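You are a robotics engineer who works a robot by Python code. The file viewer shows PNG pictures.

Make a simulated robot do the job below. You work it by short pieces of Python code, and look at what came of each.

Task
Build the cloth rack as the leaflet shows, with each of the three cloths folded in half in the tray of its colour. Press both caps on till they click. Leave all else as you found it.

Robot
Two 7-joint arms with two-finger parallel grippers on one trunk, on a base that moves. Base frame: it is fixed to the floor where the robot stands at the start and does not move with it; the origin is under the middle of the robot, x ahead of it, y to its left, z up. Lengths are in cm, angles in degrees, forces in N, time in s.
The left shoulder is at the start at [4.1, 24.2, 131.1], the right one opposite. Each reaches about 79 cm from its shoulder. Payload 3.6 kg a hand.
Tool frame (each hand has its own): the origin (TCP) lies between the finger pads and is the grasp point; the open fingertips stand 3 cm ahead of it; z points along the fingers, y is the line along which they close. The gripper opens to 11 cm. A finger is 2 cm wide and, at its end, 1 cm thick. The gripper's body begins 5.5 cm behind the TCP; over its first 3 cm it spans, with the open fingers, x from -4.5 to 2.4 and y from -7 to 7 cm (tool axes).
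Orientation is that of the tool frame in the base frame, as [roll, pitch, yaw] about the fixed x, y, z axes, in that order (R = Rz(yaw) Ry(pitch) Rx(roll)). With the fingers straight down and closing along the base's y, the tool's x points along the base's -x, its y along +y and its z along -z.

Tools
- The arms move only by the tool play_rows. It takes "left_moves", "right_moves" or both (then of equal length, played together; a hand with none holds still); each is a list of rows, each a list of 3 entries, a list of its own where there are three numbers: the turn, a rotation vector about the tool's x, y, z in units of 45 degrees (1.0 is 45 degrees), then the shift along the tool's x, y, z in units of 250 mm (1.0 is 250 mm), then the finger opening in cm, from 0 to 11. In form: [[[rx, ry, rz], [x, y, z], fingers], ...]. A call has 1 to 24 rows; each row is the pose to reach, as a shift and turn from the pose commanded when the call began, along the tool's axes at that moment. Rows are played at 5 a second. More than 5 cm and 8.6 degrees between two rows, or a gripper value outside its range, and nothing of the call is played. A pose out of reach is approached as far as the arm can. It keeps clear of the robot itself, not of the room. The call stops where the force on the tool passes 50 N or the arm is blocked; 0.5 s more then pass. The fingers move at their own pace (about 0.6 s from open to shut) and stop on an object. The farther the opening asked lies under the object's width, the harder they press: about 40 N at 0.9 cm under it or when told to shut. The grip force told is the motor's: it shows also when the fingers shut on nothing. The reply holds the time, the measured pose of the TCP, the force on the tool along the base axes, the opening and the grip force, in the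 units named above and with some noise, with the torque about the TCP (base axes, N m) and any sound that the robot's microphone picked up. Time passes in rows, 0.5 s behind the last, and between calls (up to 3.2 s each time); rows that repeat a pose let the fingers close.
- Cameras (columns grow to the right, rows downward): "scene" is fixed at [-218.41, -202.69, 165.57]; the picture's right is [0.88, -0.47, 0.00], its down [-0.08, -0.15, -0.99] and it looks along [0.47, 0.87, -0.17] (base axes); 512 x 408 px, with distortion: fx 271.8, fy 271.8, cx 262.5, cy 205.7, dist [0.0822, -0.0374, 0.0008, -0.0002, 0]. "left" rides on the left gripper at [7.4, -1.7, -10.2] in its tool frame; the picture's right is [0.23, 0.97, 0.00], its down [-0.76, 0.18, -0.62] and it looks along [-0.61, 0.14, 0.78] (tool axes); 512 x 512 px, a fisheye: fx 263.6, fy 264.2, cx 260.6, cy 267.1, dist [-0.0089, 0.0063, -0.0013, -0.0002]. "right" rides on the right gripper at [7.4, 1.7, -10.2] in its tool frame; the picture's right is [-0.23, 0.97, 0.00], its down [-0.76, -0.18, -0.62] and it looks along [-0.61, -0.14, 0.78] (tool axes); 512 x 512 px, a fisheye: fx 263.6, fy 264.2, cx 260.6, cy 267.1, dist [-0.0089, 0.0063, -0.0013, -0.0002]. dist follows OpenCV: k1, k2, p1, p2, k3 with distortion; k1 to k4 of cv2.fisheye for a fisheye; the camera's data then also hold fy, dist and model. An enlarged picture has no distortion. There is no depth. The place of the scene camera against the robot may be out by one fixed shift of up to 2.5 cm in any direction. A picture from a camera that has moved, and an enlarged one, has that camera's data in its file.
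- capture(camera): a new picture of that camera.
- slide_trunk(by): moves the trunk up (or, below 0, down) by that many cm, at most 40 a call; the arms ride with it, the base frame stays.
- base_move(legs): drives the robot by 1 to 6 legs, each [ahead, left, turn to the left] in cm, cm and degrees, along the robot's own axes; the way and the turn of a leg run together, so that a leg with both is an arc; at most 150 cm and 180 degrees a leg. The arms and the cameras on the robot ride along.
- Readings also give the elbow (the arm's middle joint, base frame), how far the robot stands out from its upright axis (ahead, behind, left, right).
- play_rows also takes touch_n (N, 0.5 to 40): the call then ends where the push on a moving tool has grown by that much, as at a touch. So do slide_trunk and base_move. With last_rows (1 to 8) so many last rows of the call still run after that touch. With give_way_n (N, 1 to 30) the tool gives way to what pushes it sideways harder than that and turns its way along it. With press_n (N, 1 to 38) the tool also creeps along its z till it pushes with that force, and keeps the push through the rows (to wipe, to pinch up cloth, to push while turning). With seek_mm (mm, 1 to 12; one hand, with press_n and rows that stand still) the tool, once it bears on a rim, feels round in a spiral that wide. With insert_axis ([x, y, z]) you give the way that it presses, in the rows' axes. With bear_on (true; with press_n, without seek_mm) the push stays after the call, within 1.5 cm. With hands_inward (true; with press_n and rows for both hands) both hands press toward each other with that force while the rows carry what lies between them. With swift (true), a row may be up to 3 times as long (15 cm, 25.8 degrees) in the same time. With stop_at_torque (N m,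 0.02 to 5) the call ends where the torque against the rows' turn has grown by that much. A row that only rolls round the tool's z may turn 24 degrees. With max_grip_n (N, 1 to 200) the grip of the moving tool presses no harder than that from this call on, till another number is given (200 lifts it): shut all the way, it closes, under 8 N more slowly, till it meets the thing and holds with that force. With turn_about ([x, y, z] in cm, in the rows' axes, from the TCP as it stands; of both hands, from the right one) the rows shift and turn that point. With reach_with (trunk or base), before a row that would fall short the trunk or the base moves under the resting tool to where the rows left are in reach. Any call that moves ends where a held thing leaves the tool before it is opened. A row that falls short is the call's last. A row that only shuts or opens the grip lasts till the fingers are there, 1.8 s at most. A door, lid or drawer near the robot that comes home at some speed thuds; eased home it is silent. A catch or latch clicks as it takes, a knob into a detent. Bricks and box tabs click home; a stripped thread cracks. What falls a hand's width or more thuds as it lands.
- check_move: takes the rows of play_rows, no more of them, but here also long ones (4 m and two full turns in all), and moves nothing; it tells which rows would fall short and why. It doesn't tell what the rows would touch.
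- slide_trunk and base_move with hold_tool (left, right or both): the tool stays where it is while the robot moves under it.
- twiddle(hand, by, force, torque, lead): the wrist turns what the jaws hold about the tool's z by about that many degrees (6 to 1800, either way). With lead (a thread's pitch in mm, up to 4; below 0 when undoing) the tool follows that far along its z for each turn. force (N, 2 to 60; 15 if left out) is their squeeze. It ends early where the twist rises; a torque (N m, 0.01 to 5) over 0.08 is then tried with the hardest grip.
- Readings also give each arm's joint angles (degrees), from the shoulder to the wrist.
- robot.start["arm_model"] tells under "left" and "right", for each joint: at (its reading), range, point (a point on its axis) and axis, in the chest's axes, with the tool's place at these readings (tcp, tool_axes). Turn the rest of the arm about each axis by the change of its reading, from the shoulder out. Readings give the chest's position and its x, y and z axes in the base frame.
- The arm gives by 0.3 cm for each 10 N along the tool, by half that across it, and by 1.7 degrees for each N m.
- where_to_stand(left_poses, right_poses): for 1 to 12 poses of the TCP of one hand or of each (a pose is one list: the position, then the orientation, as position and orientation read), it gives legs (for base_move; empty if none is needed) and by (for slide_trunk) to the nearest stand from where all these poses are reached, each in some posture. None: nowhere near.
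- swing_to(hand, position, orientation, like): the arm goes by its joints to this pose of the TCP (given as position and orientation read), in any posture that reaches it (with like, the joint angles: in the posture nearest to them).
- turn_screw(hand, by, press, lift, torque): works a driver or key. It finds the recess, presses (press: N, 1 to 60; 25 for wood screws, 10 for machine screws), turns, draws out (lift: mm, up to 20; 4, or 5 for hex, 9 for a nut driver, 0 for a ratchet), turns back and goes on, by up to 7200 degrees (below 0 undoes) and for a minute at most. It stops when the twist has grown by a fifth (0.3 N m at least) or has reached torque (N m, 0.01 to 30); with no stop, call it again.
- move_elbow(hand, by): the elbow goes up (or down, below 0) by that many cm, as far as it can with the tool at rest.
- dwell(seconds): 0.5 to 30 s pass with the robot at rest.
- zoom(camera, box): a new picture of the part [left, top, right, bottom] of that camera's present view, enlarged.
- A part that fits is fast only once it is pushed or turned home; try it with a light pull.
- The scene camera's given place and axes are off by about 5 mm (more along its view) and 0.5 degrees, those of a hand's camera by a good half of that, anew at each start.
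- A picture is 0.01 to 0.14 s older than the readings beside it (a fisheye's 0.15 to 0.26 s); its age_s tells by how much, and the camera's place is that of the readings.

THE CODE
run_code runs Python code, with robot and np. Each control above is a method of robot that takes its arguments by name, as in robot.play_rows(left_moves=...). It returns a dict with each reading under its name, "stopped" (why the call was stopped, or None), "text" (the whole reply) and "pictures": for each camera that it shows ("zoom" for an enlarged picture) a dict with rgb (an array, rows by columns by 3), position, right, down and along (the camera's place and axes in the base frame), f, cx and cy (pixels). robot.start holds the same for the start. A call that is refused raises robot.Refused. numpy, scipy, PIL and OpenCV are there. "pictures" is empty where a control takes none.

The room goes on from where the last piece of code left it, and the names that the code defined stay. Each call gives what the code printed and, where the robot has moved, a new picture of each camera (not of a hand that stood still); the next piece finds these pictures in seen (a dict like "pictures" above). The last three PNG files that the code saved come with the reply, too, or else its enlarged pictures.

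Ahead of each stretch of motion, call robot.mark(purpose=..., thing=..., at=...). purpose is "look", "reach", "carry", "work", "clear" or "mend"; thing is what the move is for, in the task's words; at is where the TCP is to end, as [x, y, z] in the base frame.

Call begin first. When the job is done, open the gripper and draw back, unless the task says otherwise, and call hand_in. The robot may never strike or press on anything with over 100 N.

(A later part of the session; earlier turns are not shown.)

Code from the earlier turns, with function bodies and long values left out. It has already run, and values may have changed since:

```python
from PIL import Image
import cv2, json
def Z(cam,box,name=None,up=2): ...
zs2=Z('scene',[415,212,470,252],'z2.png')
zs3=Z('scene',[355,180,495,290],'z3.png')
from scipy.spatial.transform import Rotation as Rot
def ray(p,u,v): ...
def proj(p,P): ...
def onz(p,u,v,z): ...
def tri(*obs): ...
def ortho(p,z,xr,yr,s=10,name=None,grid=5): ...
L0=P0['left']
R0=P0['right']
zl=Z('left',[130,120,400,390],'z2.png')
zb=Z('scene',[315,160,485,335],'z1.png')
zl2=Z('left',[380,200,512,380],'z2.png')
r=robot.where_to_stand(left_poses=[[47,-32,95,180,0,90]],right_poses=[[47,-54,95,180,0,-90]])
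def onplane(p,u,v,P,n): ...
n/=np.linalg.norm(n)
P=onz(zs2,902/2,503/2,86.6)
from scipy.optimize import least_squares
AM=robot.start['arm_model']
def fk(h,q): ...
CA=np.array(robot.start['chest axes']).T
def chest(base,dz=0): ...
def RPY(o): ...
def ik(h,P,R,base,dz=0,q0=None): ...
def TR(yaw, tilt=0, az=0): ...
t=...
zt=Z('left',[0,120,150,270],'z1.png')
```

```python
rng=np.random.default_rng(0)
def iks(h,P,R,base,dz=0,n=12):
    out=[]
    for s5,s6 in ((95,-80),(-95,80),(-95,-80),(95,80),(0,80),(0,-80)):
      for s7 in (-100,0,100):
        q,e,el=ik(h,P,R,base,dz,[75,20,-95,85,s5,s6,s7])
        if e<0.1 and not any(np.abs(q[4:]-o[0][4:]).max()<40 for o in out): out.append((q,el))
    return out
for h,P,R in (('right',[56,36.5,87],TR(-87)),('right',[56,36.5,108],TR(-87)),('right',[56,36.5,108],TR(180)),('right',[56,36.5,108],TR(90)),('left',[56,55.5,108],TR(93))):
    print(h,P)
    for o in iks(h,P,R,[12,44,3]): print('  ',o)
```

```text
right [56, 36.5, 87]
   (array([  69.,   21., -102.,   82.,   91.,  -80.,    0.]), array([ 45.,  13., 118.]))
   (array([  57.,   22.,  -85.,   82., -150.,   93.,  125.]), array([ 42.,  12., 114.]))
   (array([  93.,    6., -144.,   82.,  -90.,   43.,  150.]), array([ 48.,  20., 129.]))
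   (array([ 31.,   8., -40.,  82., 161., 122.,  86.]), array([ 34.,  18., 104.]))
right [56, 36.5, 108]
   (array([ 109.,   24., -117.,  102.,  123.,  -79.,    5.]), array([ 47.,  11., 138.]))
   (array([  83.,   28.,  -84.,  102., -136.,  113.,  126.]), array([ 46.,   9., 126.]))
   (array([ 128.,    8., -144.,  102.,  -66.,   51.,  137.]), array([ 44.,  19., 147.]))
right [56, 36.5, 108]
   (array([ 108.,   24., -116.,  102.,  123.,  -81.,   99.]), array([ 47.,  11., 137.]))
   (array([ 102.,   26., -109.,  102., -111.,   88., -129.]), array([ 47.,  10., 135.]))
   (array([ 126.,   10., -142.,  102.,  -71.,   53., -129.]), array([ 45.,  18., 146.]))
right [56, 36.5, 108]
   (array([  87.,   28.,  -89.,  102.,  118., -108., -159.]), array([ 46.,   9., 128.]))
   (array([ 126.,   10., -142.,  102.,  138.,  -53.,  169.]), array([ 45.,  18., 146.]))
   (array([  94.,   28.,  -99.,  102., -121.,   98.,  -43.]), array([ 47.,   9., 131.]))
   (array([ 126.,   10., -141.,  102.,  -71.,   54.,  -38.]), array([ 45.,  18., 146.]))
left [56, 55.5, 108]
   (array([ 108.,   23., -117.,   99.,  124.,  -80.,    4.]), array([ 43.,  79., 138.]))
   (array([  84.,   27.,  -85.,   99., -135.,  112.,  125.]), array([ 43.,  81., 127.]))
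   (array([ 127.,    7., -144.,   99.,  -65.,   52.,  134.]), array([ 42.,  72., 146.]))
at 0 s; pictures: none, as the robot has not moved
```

```python
from scipy.spatial.transform import Slerp
from scipy.interpolate import PchipInterpolator
ST=dict(robot.start)
def upd(r,show=True):
    for k,v in r.items():
        if k not in('pictures','text'): ST[k]=v
    if show:
        s='t=%s stop=%s'%(r.get('clock'),r.get('stopped'))
        for h in('left','right'):
            if h+'_position' in r:
                s+='\n %s p=%s o=%s F=%s T=%s open=%s grip=%s q=%s'%(h[0],r[h+'_position'],r[h+'_orientation'],r[h+'_force'],r[h+'_ft_torque'],r[h+'_opening'],r[h+'_grasp_force'],[round(x) for x in r[h+'_joint angles']])
        print(s)
        known=('clock','left_','right_','trunk','robot x','stands','chest')
        for l in r['text'].split('\n'):
            if not l.startswith(known): print('  |',l)
    return r
def cur(h): return np.array(ST[h+'_position'],float),RPY(ST[h+'_orientation'])
OP={'left':11.,'right':11.}
def eul(R): return Rot.from_matrix(R).as_euler('xyz',degrees=True).round(2).tolist()
def torow(P0,R0,P,R,g):
    return [(Rot.from_matrix(R0.T@R).as_rotvec()/np.radians(45)).tolist(),(R0.T@(np.array(P)-P0)/25).tolist(),float(np.clip(g,0,11))]
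def path(h,wps,n,ease=True,ts=None,start=None):
    P0,R0=start if start is not None else cur(h)
    Ps=[P0];Rs=[R0];Gs=[OP[h]]
    for w in wps:
        Ps.append(np.array(w[0],float));Rs.append(w[1] if len(w)>1 and w[1] is not None else Rs[-1]);Gs.append(w[2] if len(w)>2 and w[2] is not None else Gs[-1])
    RR=Rot.from_matrix(np.array(Rs))
    if ts is None:
        d=[max(np.linalg.norm(Ps[i+1]-Ps[i]),np.degrees((RR[i].inv()*RR[i+1]).magnitude())*0.55,0.3) for i in range(len(wps))]
        ts=np.r_[0,np.cumsum(d)]/sum(d)
    u=np.arange(1,n+1)/n
    if ease: u=0.55*u+0.45*(0.5-0.5*np.cos(np.pi*u))
    u=np.clip(u,0,1);ts=np.array(ts,float);ts[-1]=1
    Pi=PchipInterpolator(ts,np.array(Ps))(u);Ri=Slerp(ts,RR)(u).as_matrix();Gi=np.interp(u,ts,Gs)
    return [torow(P0,R0,Pi[i],Ri[i],Gi[i]) for i in range(n)]
def okrows(rows,mm=4.6,dd=8.2):
    p=np.zeros(3);r=Rot.identity()
    for a,b,g in rows:
        p2=np.array(b)*25;r2=Rot.from_rotvec(np.array(a)*np.radians(45))
        if np.linalg.norm(p2-p)>mm or np.degrees((r.inv()*r2).magnitude())>dd: return False
        p,r=p2,r2
    return True
def mk(left=None,right=None,n=None,step=4.0,ts=None,hold=0,ease=True,start={}):
    for k in ([n] if n else range(2,25-hold)):
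        kw={h+'_moves':path(h,w,k,ease,ts,start.get(h)) for h,w in(('left',left),('right',right)) if w}
        if all(okrows(v,step if not n else 4.95,8.2 if not n else 8.55) for v in kw.values()): break
    else:
        if not all(okrows(v,4.95,8.55) for v in kw.values()): raise ValueError('too long')
    return {k:v+[v[-1]]*hold for k,v in kw.items()}
def play(kw,show=True,**o):
    r=robot.play_rows(**kw,**o)
    for k,v in kw.items(): OP[k.split('_')[0]]=v[-1][2]
    return upd(r,show)
def chk(kw): print('check:',robot.check_move(**kw)['text'])
def go(left=None,right=None,n=None,step=4.0,ts=None,hold=0,ease=True,start={},show=True,**o):
    return play(mk(left,right,n,step,ts,hold,ease,start),show,**o)
def base(): return np.array(ST['robot x, y, heading'],float)
def legs_to(*goals):
    b=base();out=[]
    for g in goals:
        c,s=np.cos(np.radians(b[2])),np.sin(np.radians(b[2]));d=np.array(g[:2])-b[:2]
        out.append([float(c*d[0]+s*d[1]),float(-s*d[0]+c*d[1]),float(g[2]-b[2])]);b=np.array(g,float)
    return out
ZT=84.25
print('red',[onz(zl2,u/2,v/2,ZT) for u,v in((293,251),(651,368),(295,632))],'table corner',onz(zl2,725/2,325/2,ZT))
print('wheels',onz(L0,228,55,10),onz(L0,243,66,10),onz(L0,323,85,10),onz(L0,343,82,10),onz(L0,285,80,20),onz(R0,345,78,10))
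kw=mk(left=[([46,9.5,108],TR(90),5)]);print(len(kw['left_moves']));chk(kw)
```

```text
red [array([42.6 , 35.64, 84.25]), array([44.47, 60.33, 84.25]), array([70.05, 58.7 , 84.25])] table corner [41.17 61.35 84.25]
wheels [ 14.9  -23.57  10.  ] [ 18.59 -16.6   10.  ] [17.99 16.65 10.  ] [13.7  24.32 10.  ] [21.18  0.49 20.  ] [  8.61 -23.88  10.  ]
14
check: every row is in reach
at 0 s; pictures: scene
```

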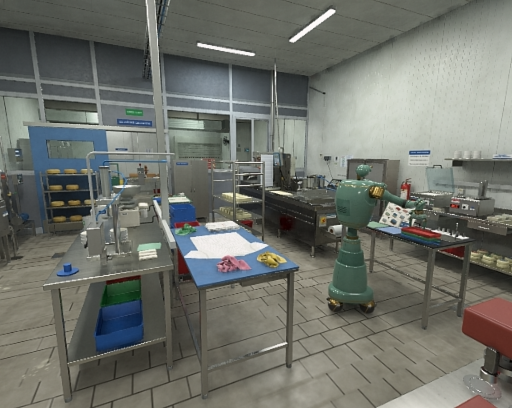

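```python
robot.mark(purpose='reach',thing='red cloth',at=[56.8,56.6,87.3])
r=go(left=[([45,12,110],TR(90),5)]);PA=r['pictures']
q,e,el=ik('right',[45,-12,110],TR(-90),base(),0,ST['left_joint angles']);print(q,e,el)
try:
    r=upd(robot.swing_to(hand='right',position=[45,-12,110],orientation=eul(TR(-90)),like=q.tolist()))
except robot.Refused as ex: print('refused',ex)
```

```text
t=3.5 stop=None
 l p=[45.05, 12.01, 110.01] o=[-179.9, 0.0, 90.2] F=[-0.1, 0.1, 0.0] T=[-0.01, -0.01, 0.01] open=4.99 grip=0.0 q=[79, 30, -75, 101, 122, -124, 21]
 r p=[15.27, -58.24, 105.78] o=[-179.9, 0.2, -179.9] F=[-0.1, 0.0, 0.1] T=[0.01, -0.01, 0.0] open=11.0 grip=0.1 q=[71, 14, 93, 117, 63, 128, 4]
  | left joints allow a turn about the tool's z of: [210.0, -190.0]
[  79.   30.  -75.  101.  122. -124.   21.] 0.0 [ 32. -37. 125.]
t=13.2 stop=None
 l p=[45.06, 12.04, 110.01] o=[-179.9, 0.0, 90.2] F=[0.1, 0.3, -0.3] T=[-0.03, 0.02, 0.0] open=4.99 grip=0.1 q=[79, 30, -75, 101, 122, -124, 22]
 r p=[45.04, -11.97, 109.97] o=[-179.9, 0.0, -89.9] F=[0.1, 0.2, -0.1] T=[-0.02, 0.0, 0.01] open=11.0 grip=0.0 q=[80, 30, -76, 101, 122, -123, 21]
at 13 s; pictures: scene, right, left
```

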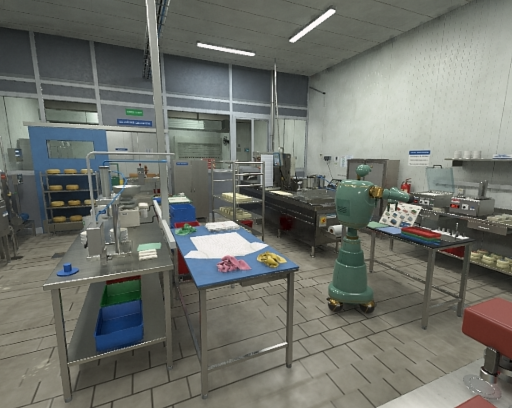

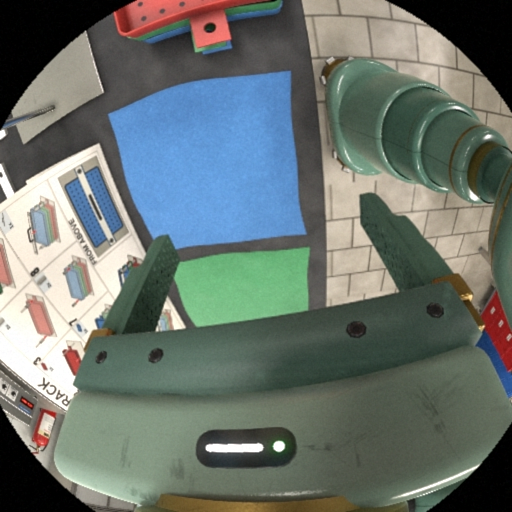

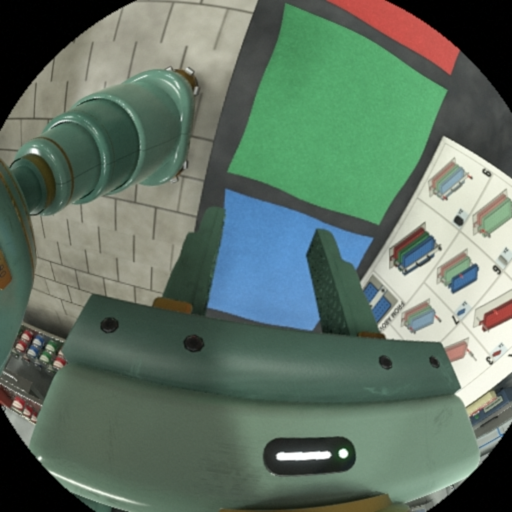

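```python
P1={k:dict(v) for k,v in seen.items()}
def ZZ(cam,box,name,rot=0,up=2):
    p=Z(cam,box)
    im=Image.fromarray(p['rgb']);im=im.resize((im.width*up,im.height*up),Image.LANCZOS).rotate(rot,expand=True);im.save(name);return p
a1=ZZ('right',[0,140,150,290],'z1.png',-90)
a2=ZZ('left',[370,130,512,330],'z2.png',90)
a3=ZZ('scene',[376,196,426,236],'z3.png')
```

```text
at 13 s; pictures: z1.png, z2.png, z3.png
```

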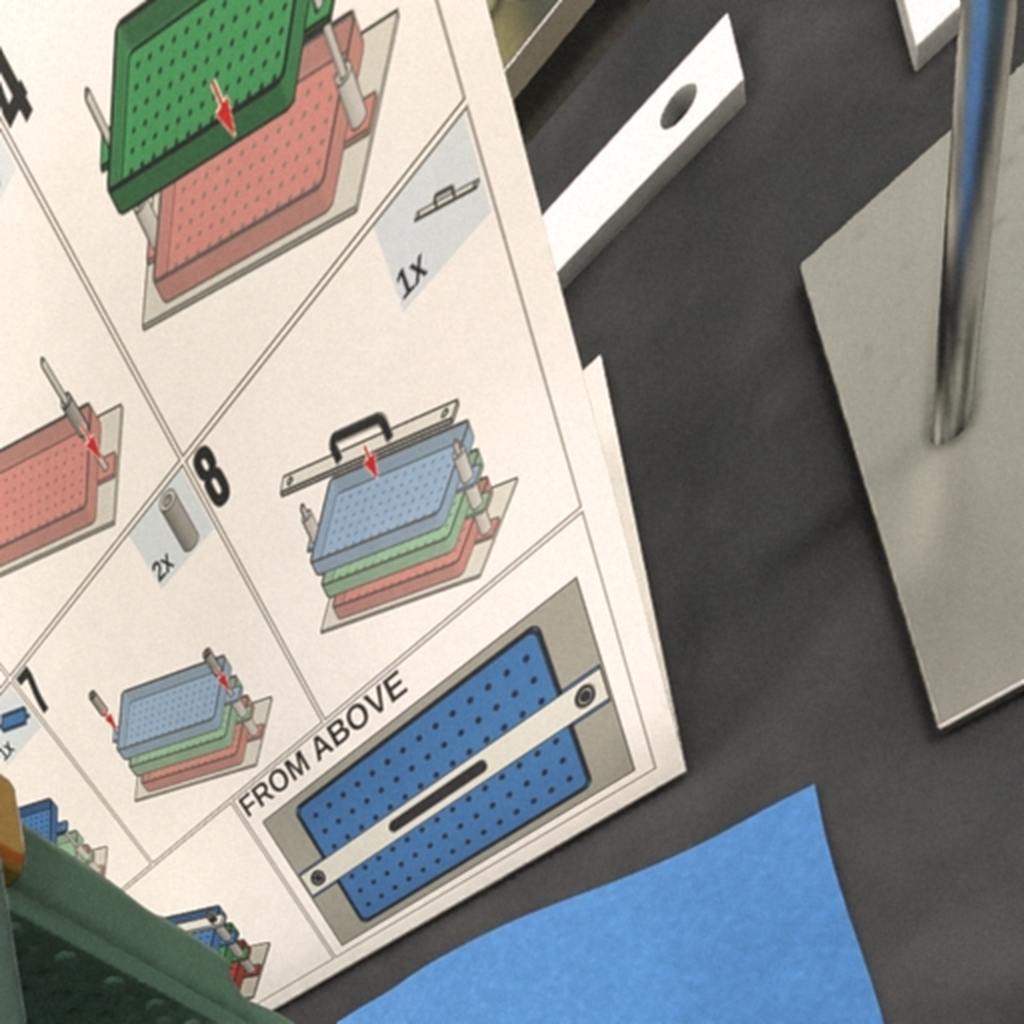

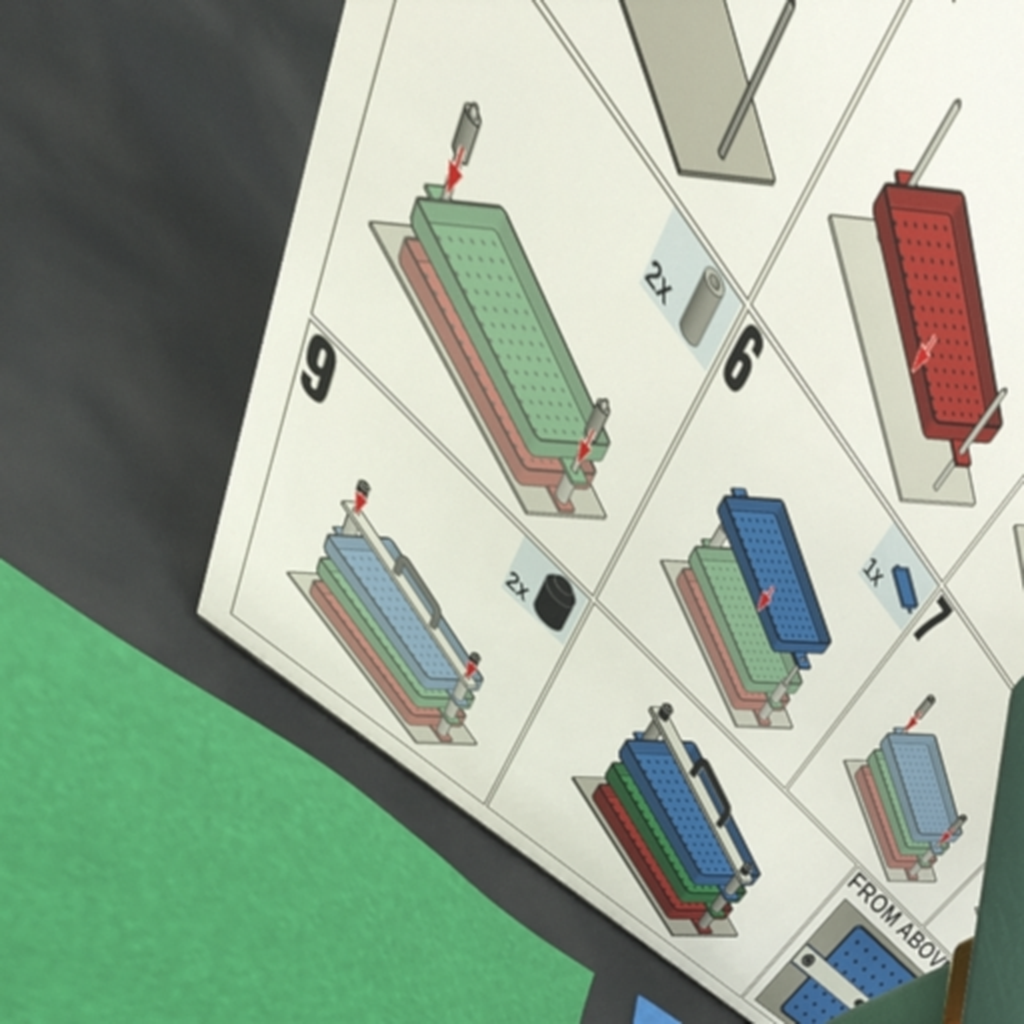

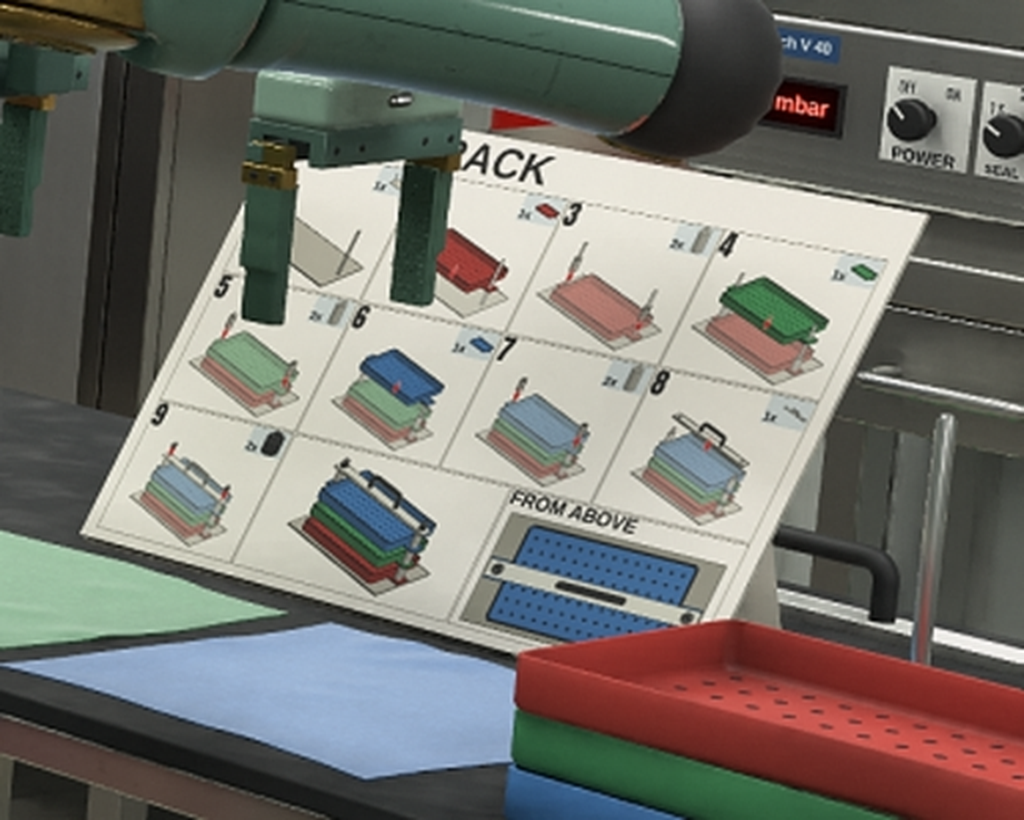

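```python
def unrot(u,v,rot,S=1024):
    if rot==-90: return v/2,(S-u)/2
    if rot==90: return (S-v)/2,u/2
    return u/2,v/2
print('leaflet corners',onz(a1,*unrot(686,772,-90),ZT),onz(a2,*unrot(197,613,90),ZT),'foot back',onz(a1,*unrot(600,355,-90),ZT))
print('plate',onz(a1,*unrot(938,728,-90),ZT+.3),onz(a1,*unrot(801,263,-90),ZT+.3),'post',onz(a1,*unrot(948,432,-90),ZT+.3))
print('bar hole',onz(a1,*unrot(679,105,-90),ZT+.6),'bar corners',onz(a1,*unrot(728,15,-90),ZT+.6),onz(a1,*unrot(746,78,-90),ZT+.6))
print('blue far right corner',onz(a1,*unrot(815,786,-90),ZT))
print(tri((P1['right'],290.5,70.5),(zl,164/2,172/2)),tri((P1['right'],305,235),(P1['left'],225,189),(zl,657/2,332/2)),tri((P1['right'],310,247),(P1['left'],228.5,171.5),(zl,705/2,339/2)))
ortho(P1['left'],ZT,(35,75),(-10,45),18,'o1.png',grid=2);
ortho(P1['right'],ZT,(35,95),(-35,20),17,'o2.png',grid=2);
```

```text
leaflet corners [ 68.31 -20.03  84.25] [71.34 23.02 84.25] foot back [ 88.36 -21.32  84.25]
plate [ 64.32 -26.88  84.55] [ 84.17 -27.59  84.55] post [ 74.04 -29.39  84.55]
bar hole [ 94.48 -25.91  84.85] bar corners [ 95.88 -27.95  84.85] [ 92.72 -27.83  84.85]
blue far right corner [ 64.86 -23.54  84.25]
(array([ 39.36, -20.81,  82.58]), [0.62, 0.62]) (array([41.38,  4.67, 83.86]), [0.59, 0.38, 0.87]) (array([41.13,  7.36, 83.69]), [0.64, 0.49, 0.85])
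at 13 s; pictures: o1.png, o2.png
```

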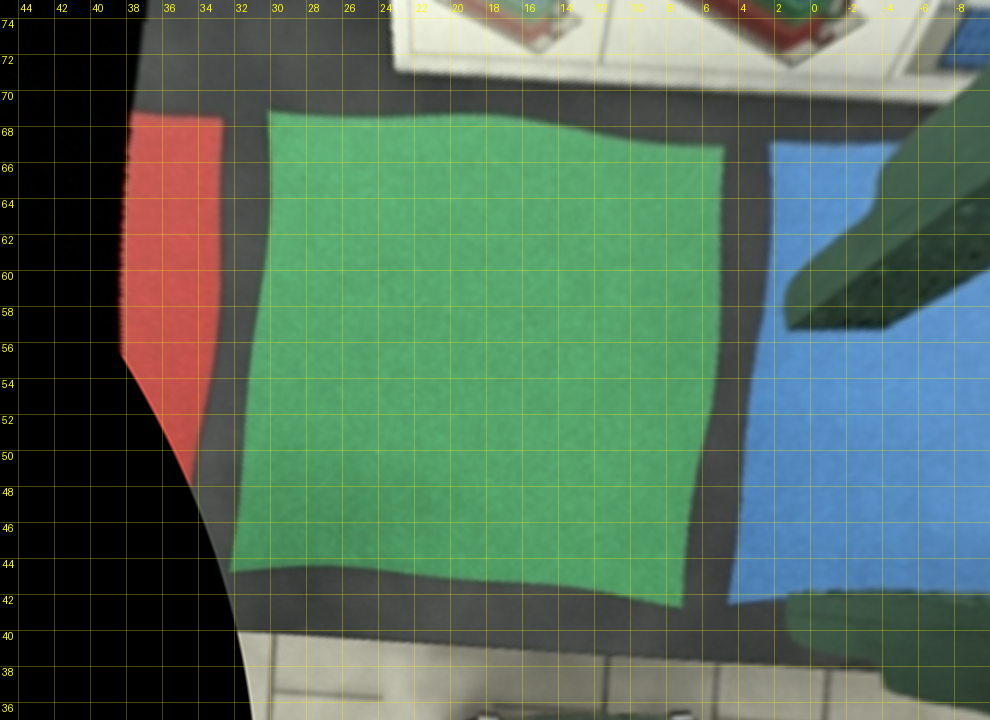

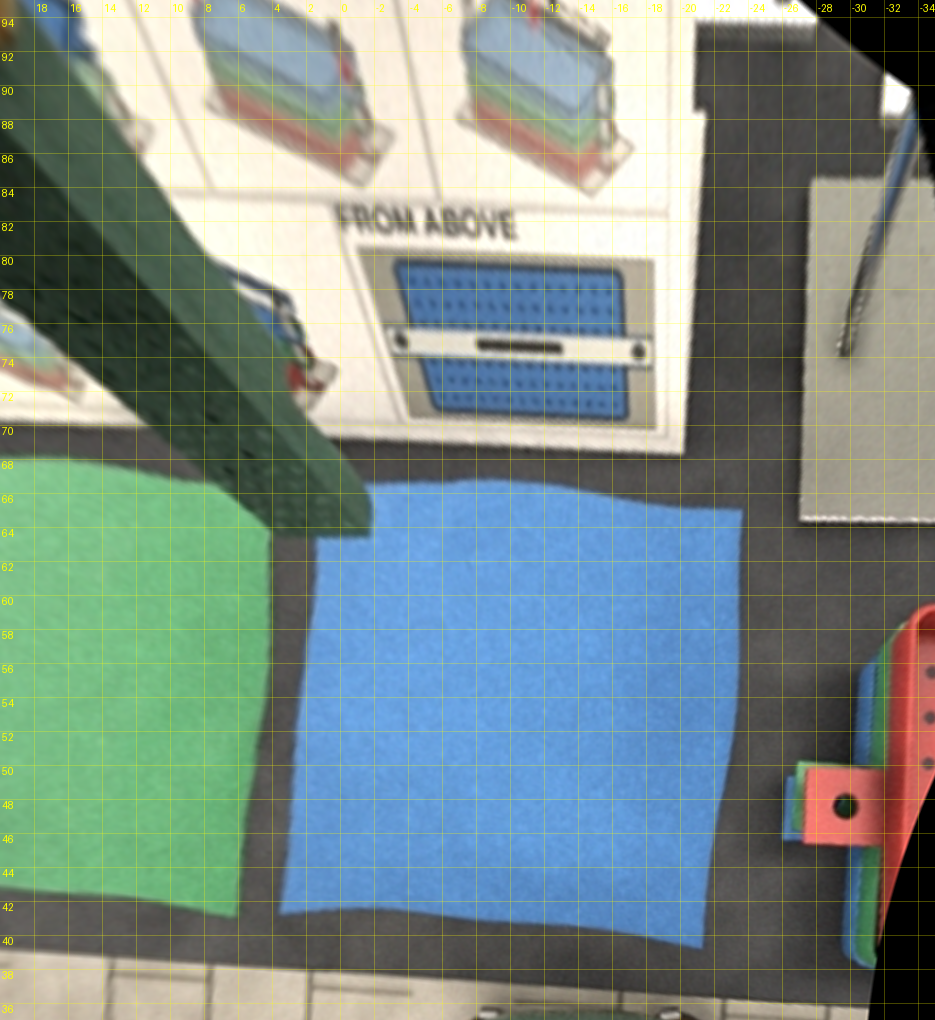

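```python
robot.mark(purpose='reach',thing='red cloth',at=[55.6,56.7,87.3])
r=upd(robot.base_move(legs=legs_to([11,46.5,4])));print(base(),ST['chest position'])
P2={c:robot.capture(camera=c)['pictures'][c] for c in('left','right')}
ortho(P2['left'],ZT,(36,76),(20,70),18,'o1.png',grid=2);
ortho(P2['right'],ZT,(36,76),(20,70),18,'o2.png',grid=2);
```

```text
t=16.1 stop=None
 l p=[52.72, 62.05, 110.06] o=[-179.9, 0.0, 94.8] F=[0.1, 0.1, 0.2] T=[-0.01, 0.02, 0.0] open=4.99 grip=0.0 q=[79, 30, -75, 101, 122, -124, 22]
 r p=[54.67, 38.11, 109.95] o=[-179.9, 0.1, -85.4] F=[0.3, -0.3, -0.1] T=[0.04, 0.04, -0.01] open=11.0 grip=0.0 q=[80, 30, -76, 101, 122, -123, 21]
[ 8.76 46.65  4.6 ] [10.97, 46.6, 131.17]
at 16 s; pictures: scene, right, left, o1.png, o2.png
```

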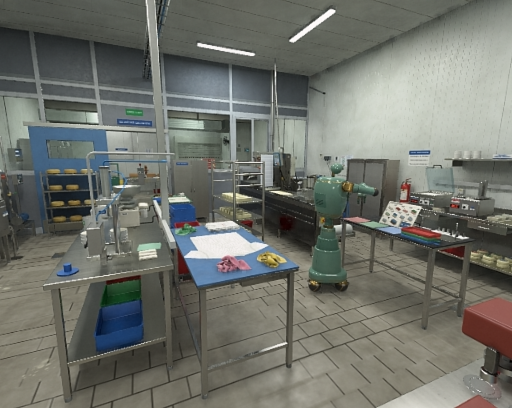

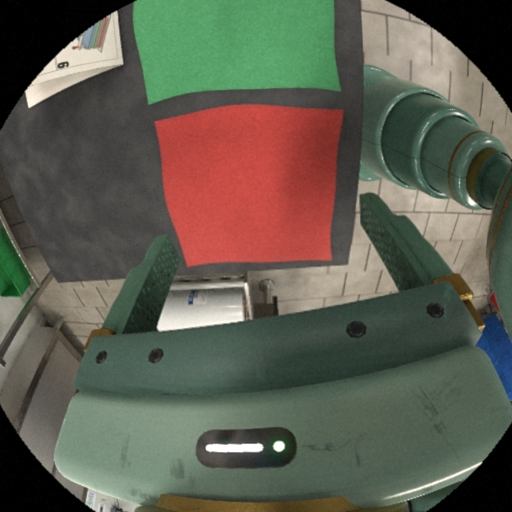

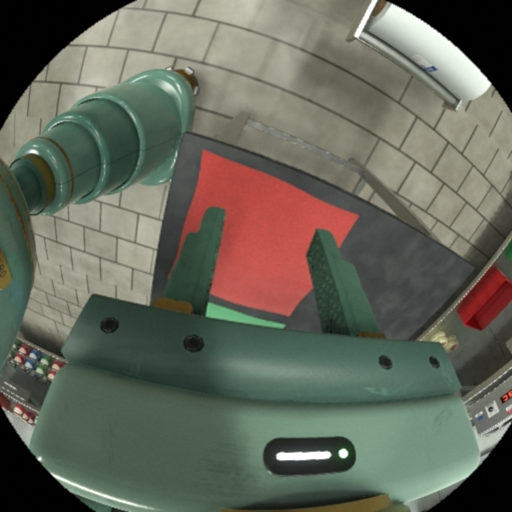

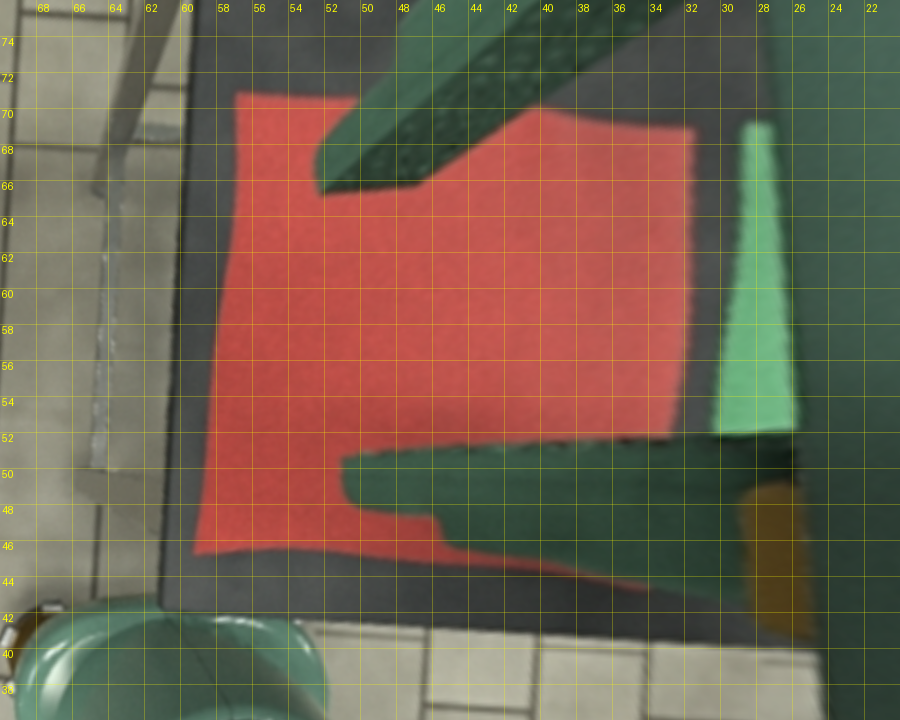

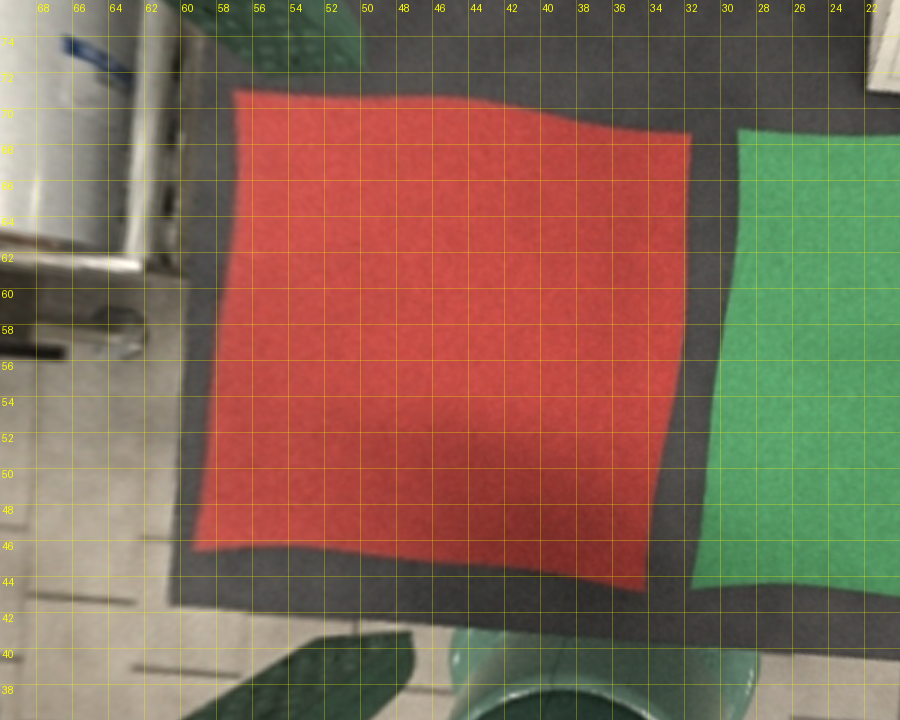

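```python
robot.mark(purpose='reach',thing='red cloth',at=[58.2,55.4,87.3])
YC=-5.5
kw=mk(left=[([58.2,55.4,93],TR(90+YC),5),([58.2,55.4,88.4],TR(90+YC),5)],right=[([56.2,34.5,93],TR(-90+YC),5),([56.2,34.5,88.4],TR(-90+YC),5)],step=3.2)
print(len(kw['left_moves']));chk(kw)
r=play(kw);P3=r['pictures']
```

```text
10
check: every row is in reach
t=18.7 stop=None
 l p=[58.15, 55.47, 88.39] o=[-179.8, 0.1, 84.5] F=[-0.1, 0.1, 0.2] T=[-0.02, -0.01, 0.0] open=4.99 grip=0.0 q=[58, 7, -74, 59, 84, -97, -20]
 r p=[56.16, 34.57, 88.48] o=[180.0, -0.1, -95.5] F=[0.4, -0.1, -0.2] T=[0.01, 0.05, 0.01] open=4.99 grip=0.0 q=[54, 28, -75, 82, 86, -97, 2]
  | left joints allow a turn about the tool's z of: [150.0, -190.0]
  | right joints allow a turn about the tool's z of: [170.0, -170.0]
at 19 s; pictures: scene, right, left
```

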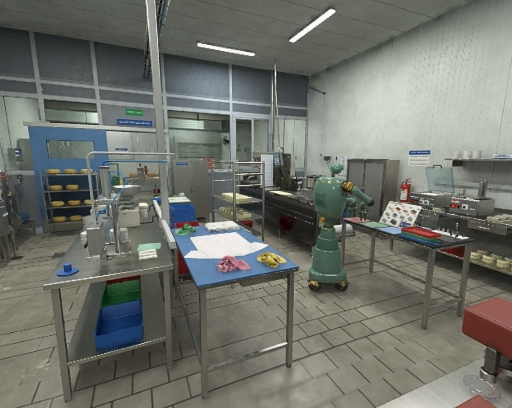

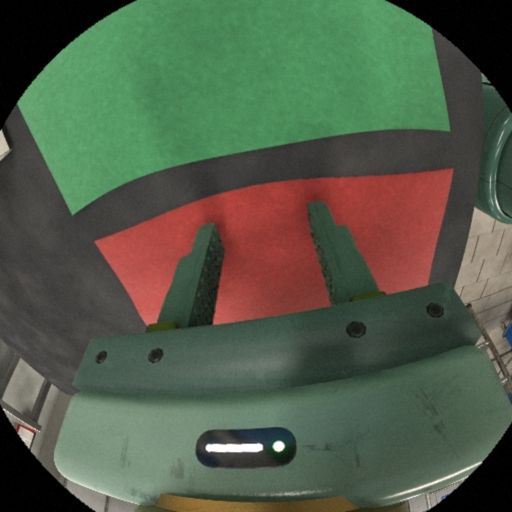

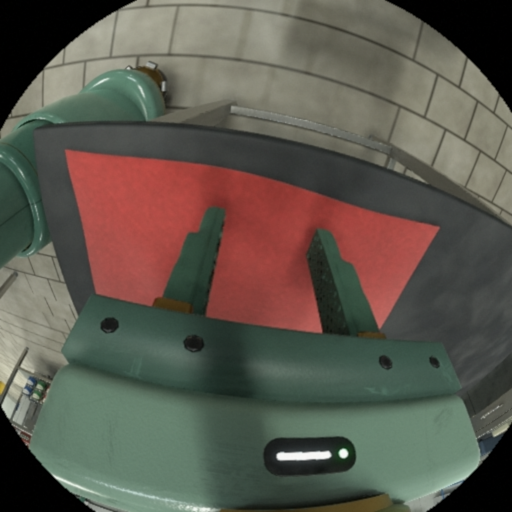

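```python
def corner(p,u,v,w=6):
    g=cv2.cvtColor(np.ascontiguousarray(p['rgb']),cv2.COLOR_RGB2GRAY)
    return cv2.cornerSubPix(g,np.array([[[u,v]]],np.float32),(w,w),(-1,-1),(3,40,0.01))[0,0]
for h,prs in(('left',(((66,150),(202,149)),((439,227),(359,215)))),('right',(((452,169),(343,109)),((95,241),(155,121))))):
    for a,b in prs:
        a=corner(P3[h],*a);b=corner(P2[h],*b,4)
        print(h,a,b,tri((P3[h],*a),(P2[h],*b)),onz(P3[h],*a,ZT))
```

```text
Traceback (most recent call last):
  File "code15", line 7, in <module>
    a=corner(P3[h],*a);b=corner(P2[h],*b,4)
             ~~^^^
KeyError: 'left'
at 19 s; pictures: none, as the robot has not moved
```

```python
def cap(*cs): return {c:robot.capture(camera=c)['pictures'][c] for c in (cs or ('left','right'))}
P3=cap()
for h,prs in(('left',(((66,150),(202,149)),((439,227),(359,215)))),('right',(((452,169),(343,109)),((95,241),(155,121))))):
    for a,b in prs:
        a=corner(P3[h],*a);b=corner(P2[h],*b,4)
        print(h,a,b,tri((P3[h],*a),(P2[h],*b)),onz(P3[h],*a,ZT))
```

```text
left [ 64.53 148.69] [202.35 148.53] (array([45.27, 59.57, 84.73]), [0.13, 0.13]) [44.9  59.59 84.25]
left [439.69 226.47] [358.81 215.28] (array([70.55, 57.23, 84.8 ]), [0.16, 0.16]) [71.07 57.18 84.25]
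right [453.02 167.72] [343.37 109.55] (array([43.25, 34.14, 84.85]), [0.06, 0.06]) [42.75 34.39 84.25]
right [ 93.48 241.  ] [153.98 120.8 ] (array([68.36, 31.7 , 84.64]), [0.14, 0.14]) [68.68 31.94 84.25]
at 19 s; pictures: none, as the robot has not moved
```

```python
def pinch(g0=5,f=7,wait=8):
    rows=[[[0,0,0],[0,0,0],g0]]*wait+[[[0,0,0],[0,0,0],float(g)] for g in np.linspace(g0,0,11)[1:]]+[[[0,0,0],[0,0,0],0]]*2
    return play(dict(left_moves=rows,right_moves=rows),press_n=f)
robot.mark(purpose='work',thing='red cloth',at=[58.2,55.4,87.6])
r=pinch()
```

```text
t=23.3 stop=None
 l p=[58.14, 55.43, 87.35] o=[179.7, 0.0, 84.6] F=[1.6, 0.2, 5.4] T=[-0.05, -0.05, -0.05] open=0.2 grip=37.6 q=[57, 6, -74, 57, 82, -95, -22]
 r p=[56.1, 34.63, 87.28] o=[-179.8, -0.1, -95.6] F=[-2.0, -0.8, 8.8] T=[-0.05, 0.08, -0.01] open=0.24 grip=39.6 q=[54, 28, -75, 80, 85, -96, 0]
  | left joints allow a turn about the tool's z of: [150.0, -200.0]
  | right joints allow a turn about the tool's z of: [170.0, -170.0]
at 23 s; pictures: scene, right, left
```

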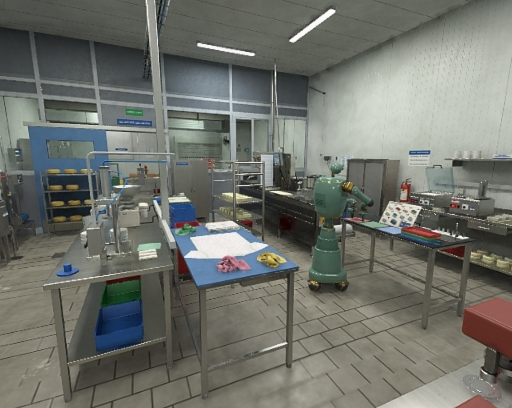

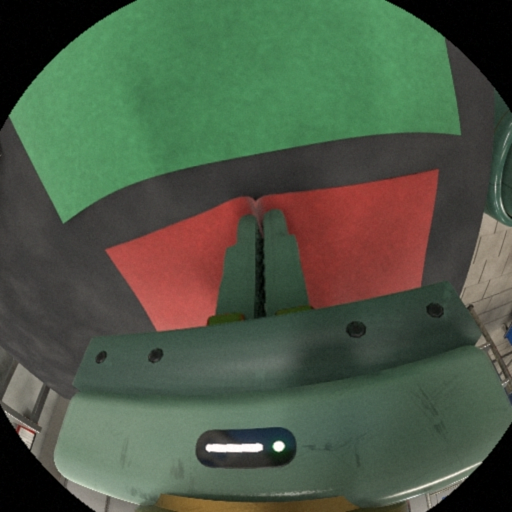

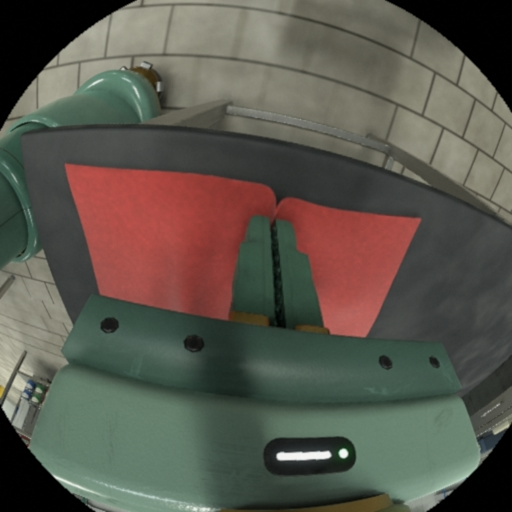

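```python
P4=cap()
ZT=84.35
for h,prs in(('left',((66,164),(421,218))),('right',((438,170),(107,250)))):
    for a in prs: print(h,onz(P4[h],*a,ZT+.2))
pl,Rl=cur('left');pr,Rr=cur('right');print(np.linalg.norm(pl-pr))
def pair(c,yaw,w,tilt=0,g=None):
    # both hands on a line through c, turned by yaw; tilt>0: fingers lean ahead
    d=np.array([-np.sin(np.radians(yaw)),np.cos(np.radians(yaw)),0])*w/2;c=np.array(c,float)
    return (c+d,TR(90+yaw,tilt,yaw),g),(c-d,TR(-90+yaw,tilt,yaw),g)
def gopair(wps,**o):
    ps=[pair(*w) for w in wps]
    return go(left=[p[0] for p in ps],right=[p[1] for p in ps],**o)
WID=20.9
robot.mark(purpose='carry',thing='red cloth',at=[42,-33,96])
r=gopair([([57.1,45.0,92],YC,WID),([57.0,45.2,101],YC,WID),([56.5,48,111],0,WID)],n=16)
```

```text
left [46.07 58.91 84.55]
left [67.99 57.91 84.55]
right [45.01 33.74 84.55]
right [66.55 32.57 84.55]
20.899916267774852
t=26.9 stop=None
 l p=[56.66, 58.5, 110.7] o=[-179.5, 0.2, 89.8] F=[0.1, -1.6, 0.0] T=[-0.02, 0.01, -0.03] open=0.18 grip=36.8 q=[81, 20, -74, 87, 122, -125, 13]
 r p=[56.63, 37.58, 110.74] o=[179.7, 0.2, -90.0] F=[0.1, 1.4, -0.2] T=[0.05, -0.03, -0.03] open=0.22 grip=40.1 q=[82, 30, -77, 96, 123, -122, 21]
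  | left joints allow a turn about the tool's z of: [200.0, -200.0]
  | right joints allow a turn about the tool's z of: [190.0, -210.0]
at 27 s; pictures: scene, right, left
```

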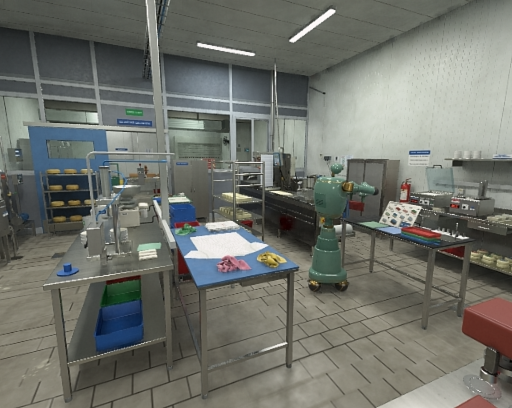

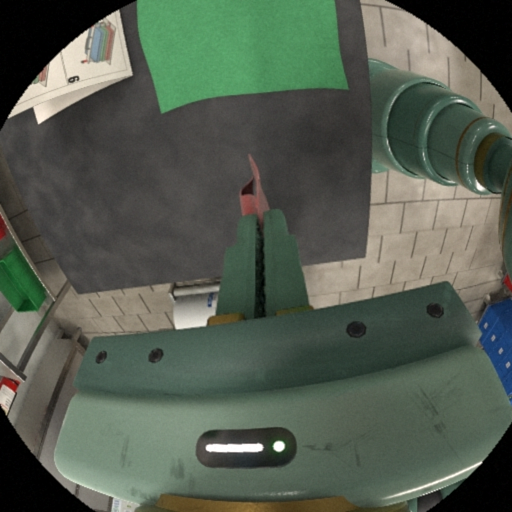

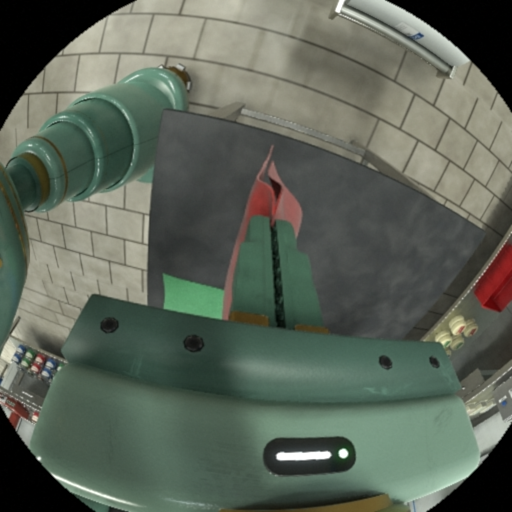

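```python
a1=ZZ('left',[200,130,340,270],'z1.png')
a2=ZZ('right',[190,130,330,270],'z2.png')
a3=ZZ('scene',[345,185,405,233],'z3.png')
```

```text
at 28 s; pictures: z1.png, z2.png, z3.png
```

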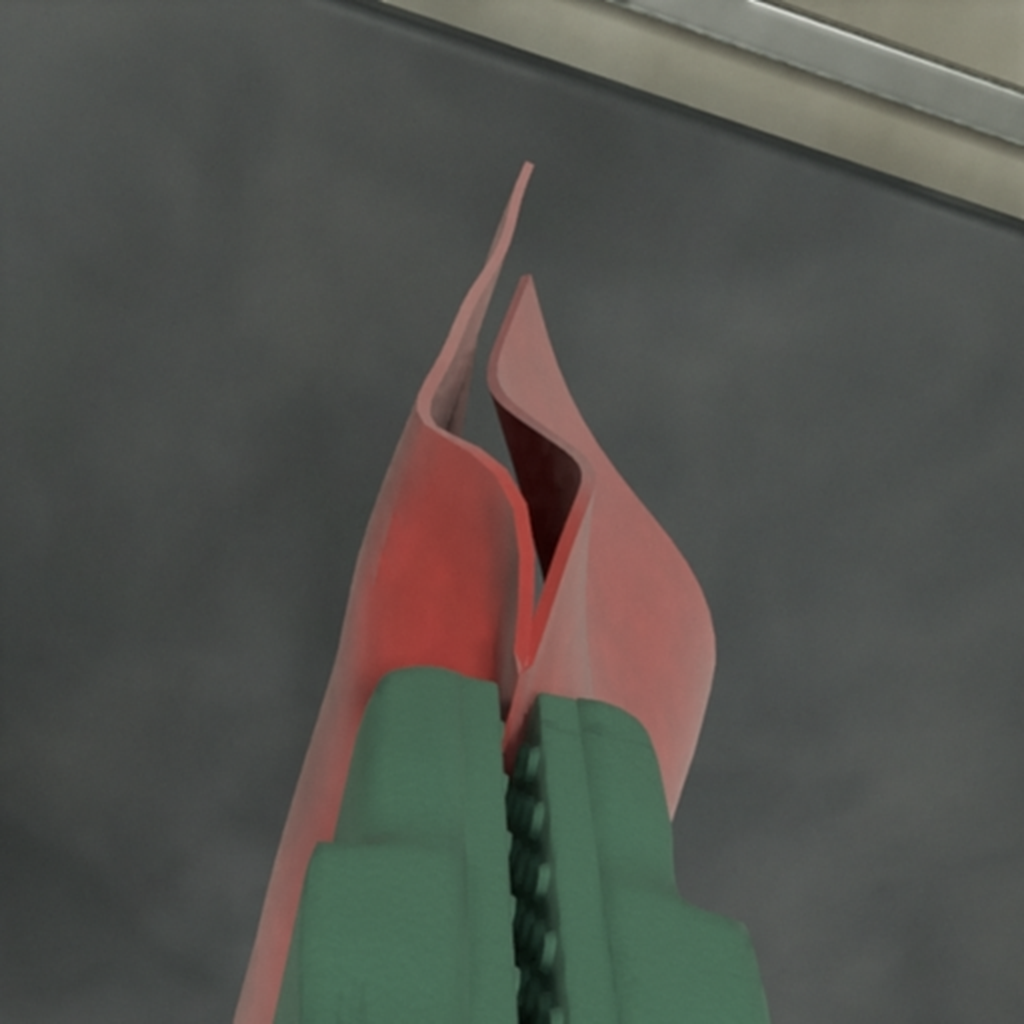

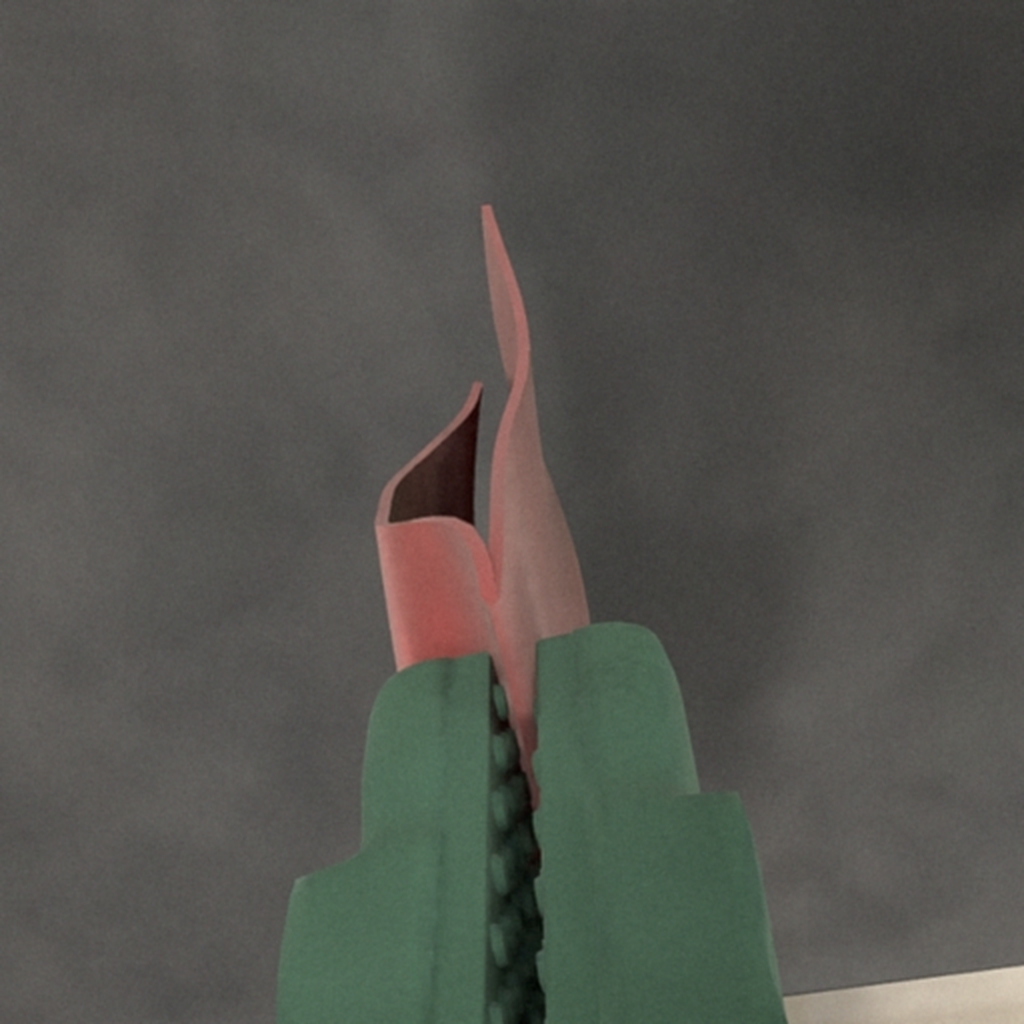

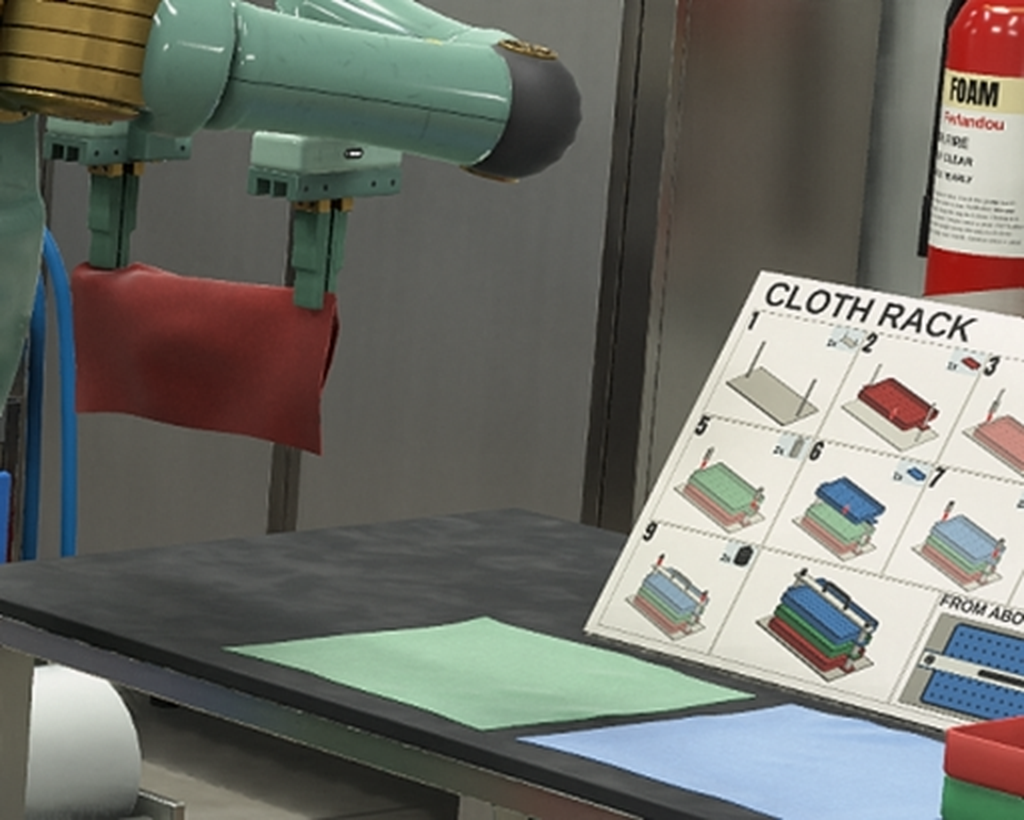

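```python
for u,v in((35,260),(28,215),(20,330)):
    o,d=ray(P1['left'],u,v);print([ (o+d*(y-o[1])/d[1]).round(1) for y in(8,0)])
qs=ST['left_joint angles']
for b in([9,-35,3],[7,-38,3]):
    print(b)
    for c,t in(([53,-43.4,107],0),([43,-43.4,95],20)):
        l,rr=pair(c,-1.8,WID,t)
        print(ik('left',l[0],l[1],b,0,qs),ik('right',rr[0],rr[1],b,0,qs))
    for P in([37.6,-45,94],[64,-47,108],[64,-47,88]):
        print(P,ik('right',P,TR(-92),b,0,qs))
```

```text
[array([ 29.9,   8. , 109.3]), array([ 20.5,   0. , 101.7])]
[array([ 24.5,   8. , 104.2]), array([11.4,  0. , 93. ])]
[array([ 32.6,   8. , 114.8]), array([ 25.2,   0. , 111. ])]
[9, -35, 3]
(array([  77.,   10.,  -78.,   87.,  115., -121.,   21.]), 0.0, array([ 42.,  -7., 123.])) (array([  72.,   46.,  -72.,  110.,  117., -119.,   16.]), 0.0, array([ 38., -78., 123.]))
(array([  57.,   16.,  -91.,  113.,   72., -115.,   38.]), 0.0, array([ 36.,  -4., 113.])) (array([  49.,   54.,  -85.,  134.,   62., -101.,   28.]), 0.0, array([ 31., -82., 117.]))
[37.6, -45, 94] (array([  52.,   36.,  -85.,  125.,   89., -113.,   40.]), 0.0, array([ 35., -74., 113.]))
[64, -47, 108] (array([  78.,   23.,  -71.,   74.,  114., -121.,    4.]), 0.0, array([ 44., -67., 124.]))
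[64, -47, 88] (array([ 64.,  15., -80.,  51.,  92., -88., -22.]), 0.0, array([ 42., -63., 116.]))
[7, -38, 3]
(array([  77.,   13.,  -76.,   86.,  115., -121.,   16.]), 0.0, array([ 39.,  -8., 123.])) (array([  73.,   39.,  -73.,  104.,  117., -120.,   17.]), 0.0, array([ 38., -78., 123.]))
(array([  57.,   21.,  -88.,  114.,   70., -111.,   32.]), 0.0, array([ 33.,  -4., 113.])) (array([  51.,   47.,  -84.,  129.,   65., -105.,   30.]), 0.0, array([ 31., -82., 116.]))
[37.6, -45, 94] (array([  54.,   30.,  -85.,  119.,   91., -114.,   39.]), 0.0, array([ 35., -74., 113.]))
[64, -47, 108] (array([  79.,   16.,  -72.,   64.,  112., -119.,   -0.]), 0.0, array([ 43., -66., 125.]))
[64, -47, 88] (array([ 67.,   4., -83.,  34.,  95., -84., -29.]), 0.0, array([ 40., -60., 117.]))
at 28 s; pictures: none, as the robot has not moved
```

```python
robot.mark(purpose='carry',thing='red cloth',at=[42,-33,96])
r=upd(robot.base_move(legs=legs_to([8.5,-36.5,2.8])));print(base(),ST['chest position'])
P5=cap()
ortho(P5['left'],93.5,(30,66),(-66,-20),20,'o1.png',grid=2);
ortho(P5['right'],93.5,(30,66),(-66,-20),20,'o2.png',grid=2);
```

```text
t=33.1 stop=None
 l p=[55.52, -25.07, 110.67] o=[-179.5, 0.3, 88.3] F=[-0.1, -1.6, 0.0] T=[-0.07, -0.01, -0.03] open=0.18 grip=36.7 q=[81, 20, -74, 87, 122, -125, 13]
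 r p=[54.95, -46.05, 110.73] o=[179.7, 0.1, -91.5] F=[0.3, 1.8, -0.1] T=[0.05, -0.01, -0.03] open=0.22 grip=39.6 q=[82, 30, -77, 96, 123, -122, 21]
[  7.05 -35.76   3.2 ] [9.52, -35.58, 131.16]
at 33 s; pictures: scene, right, left, o1.png, o2.png
```

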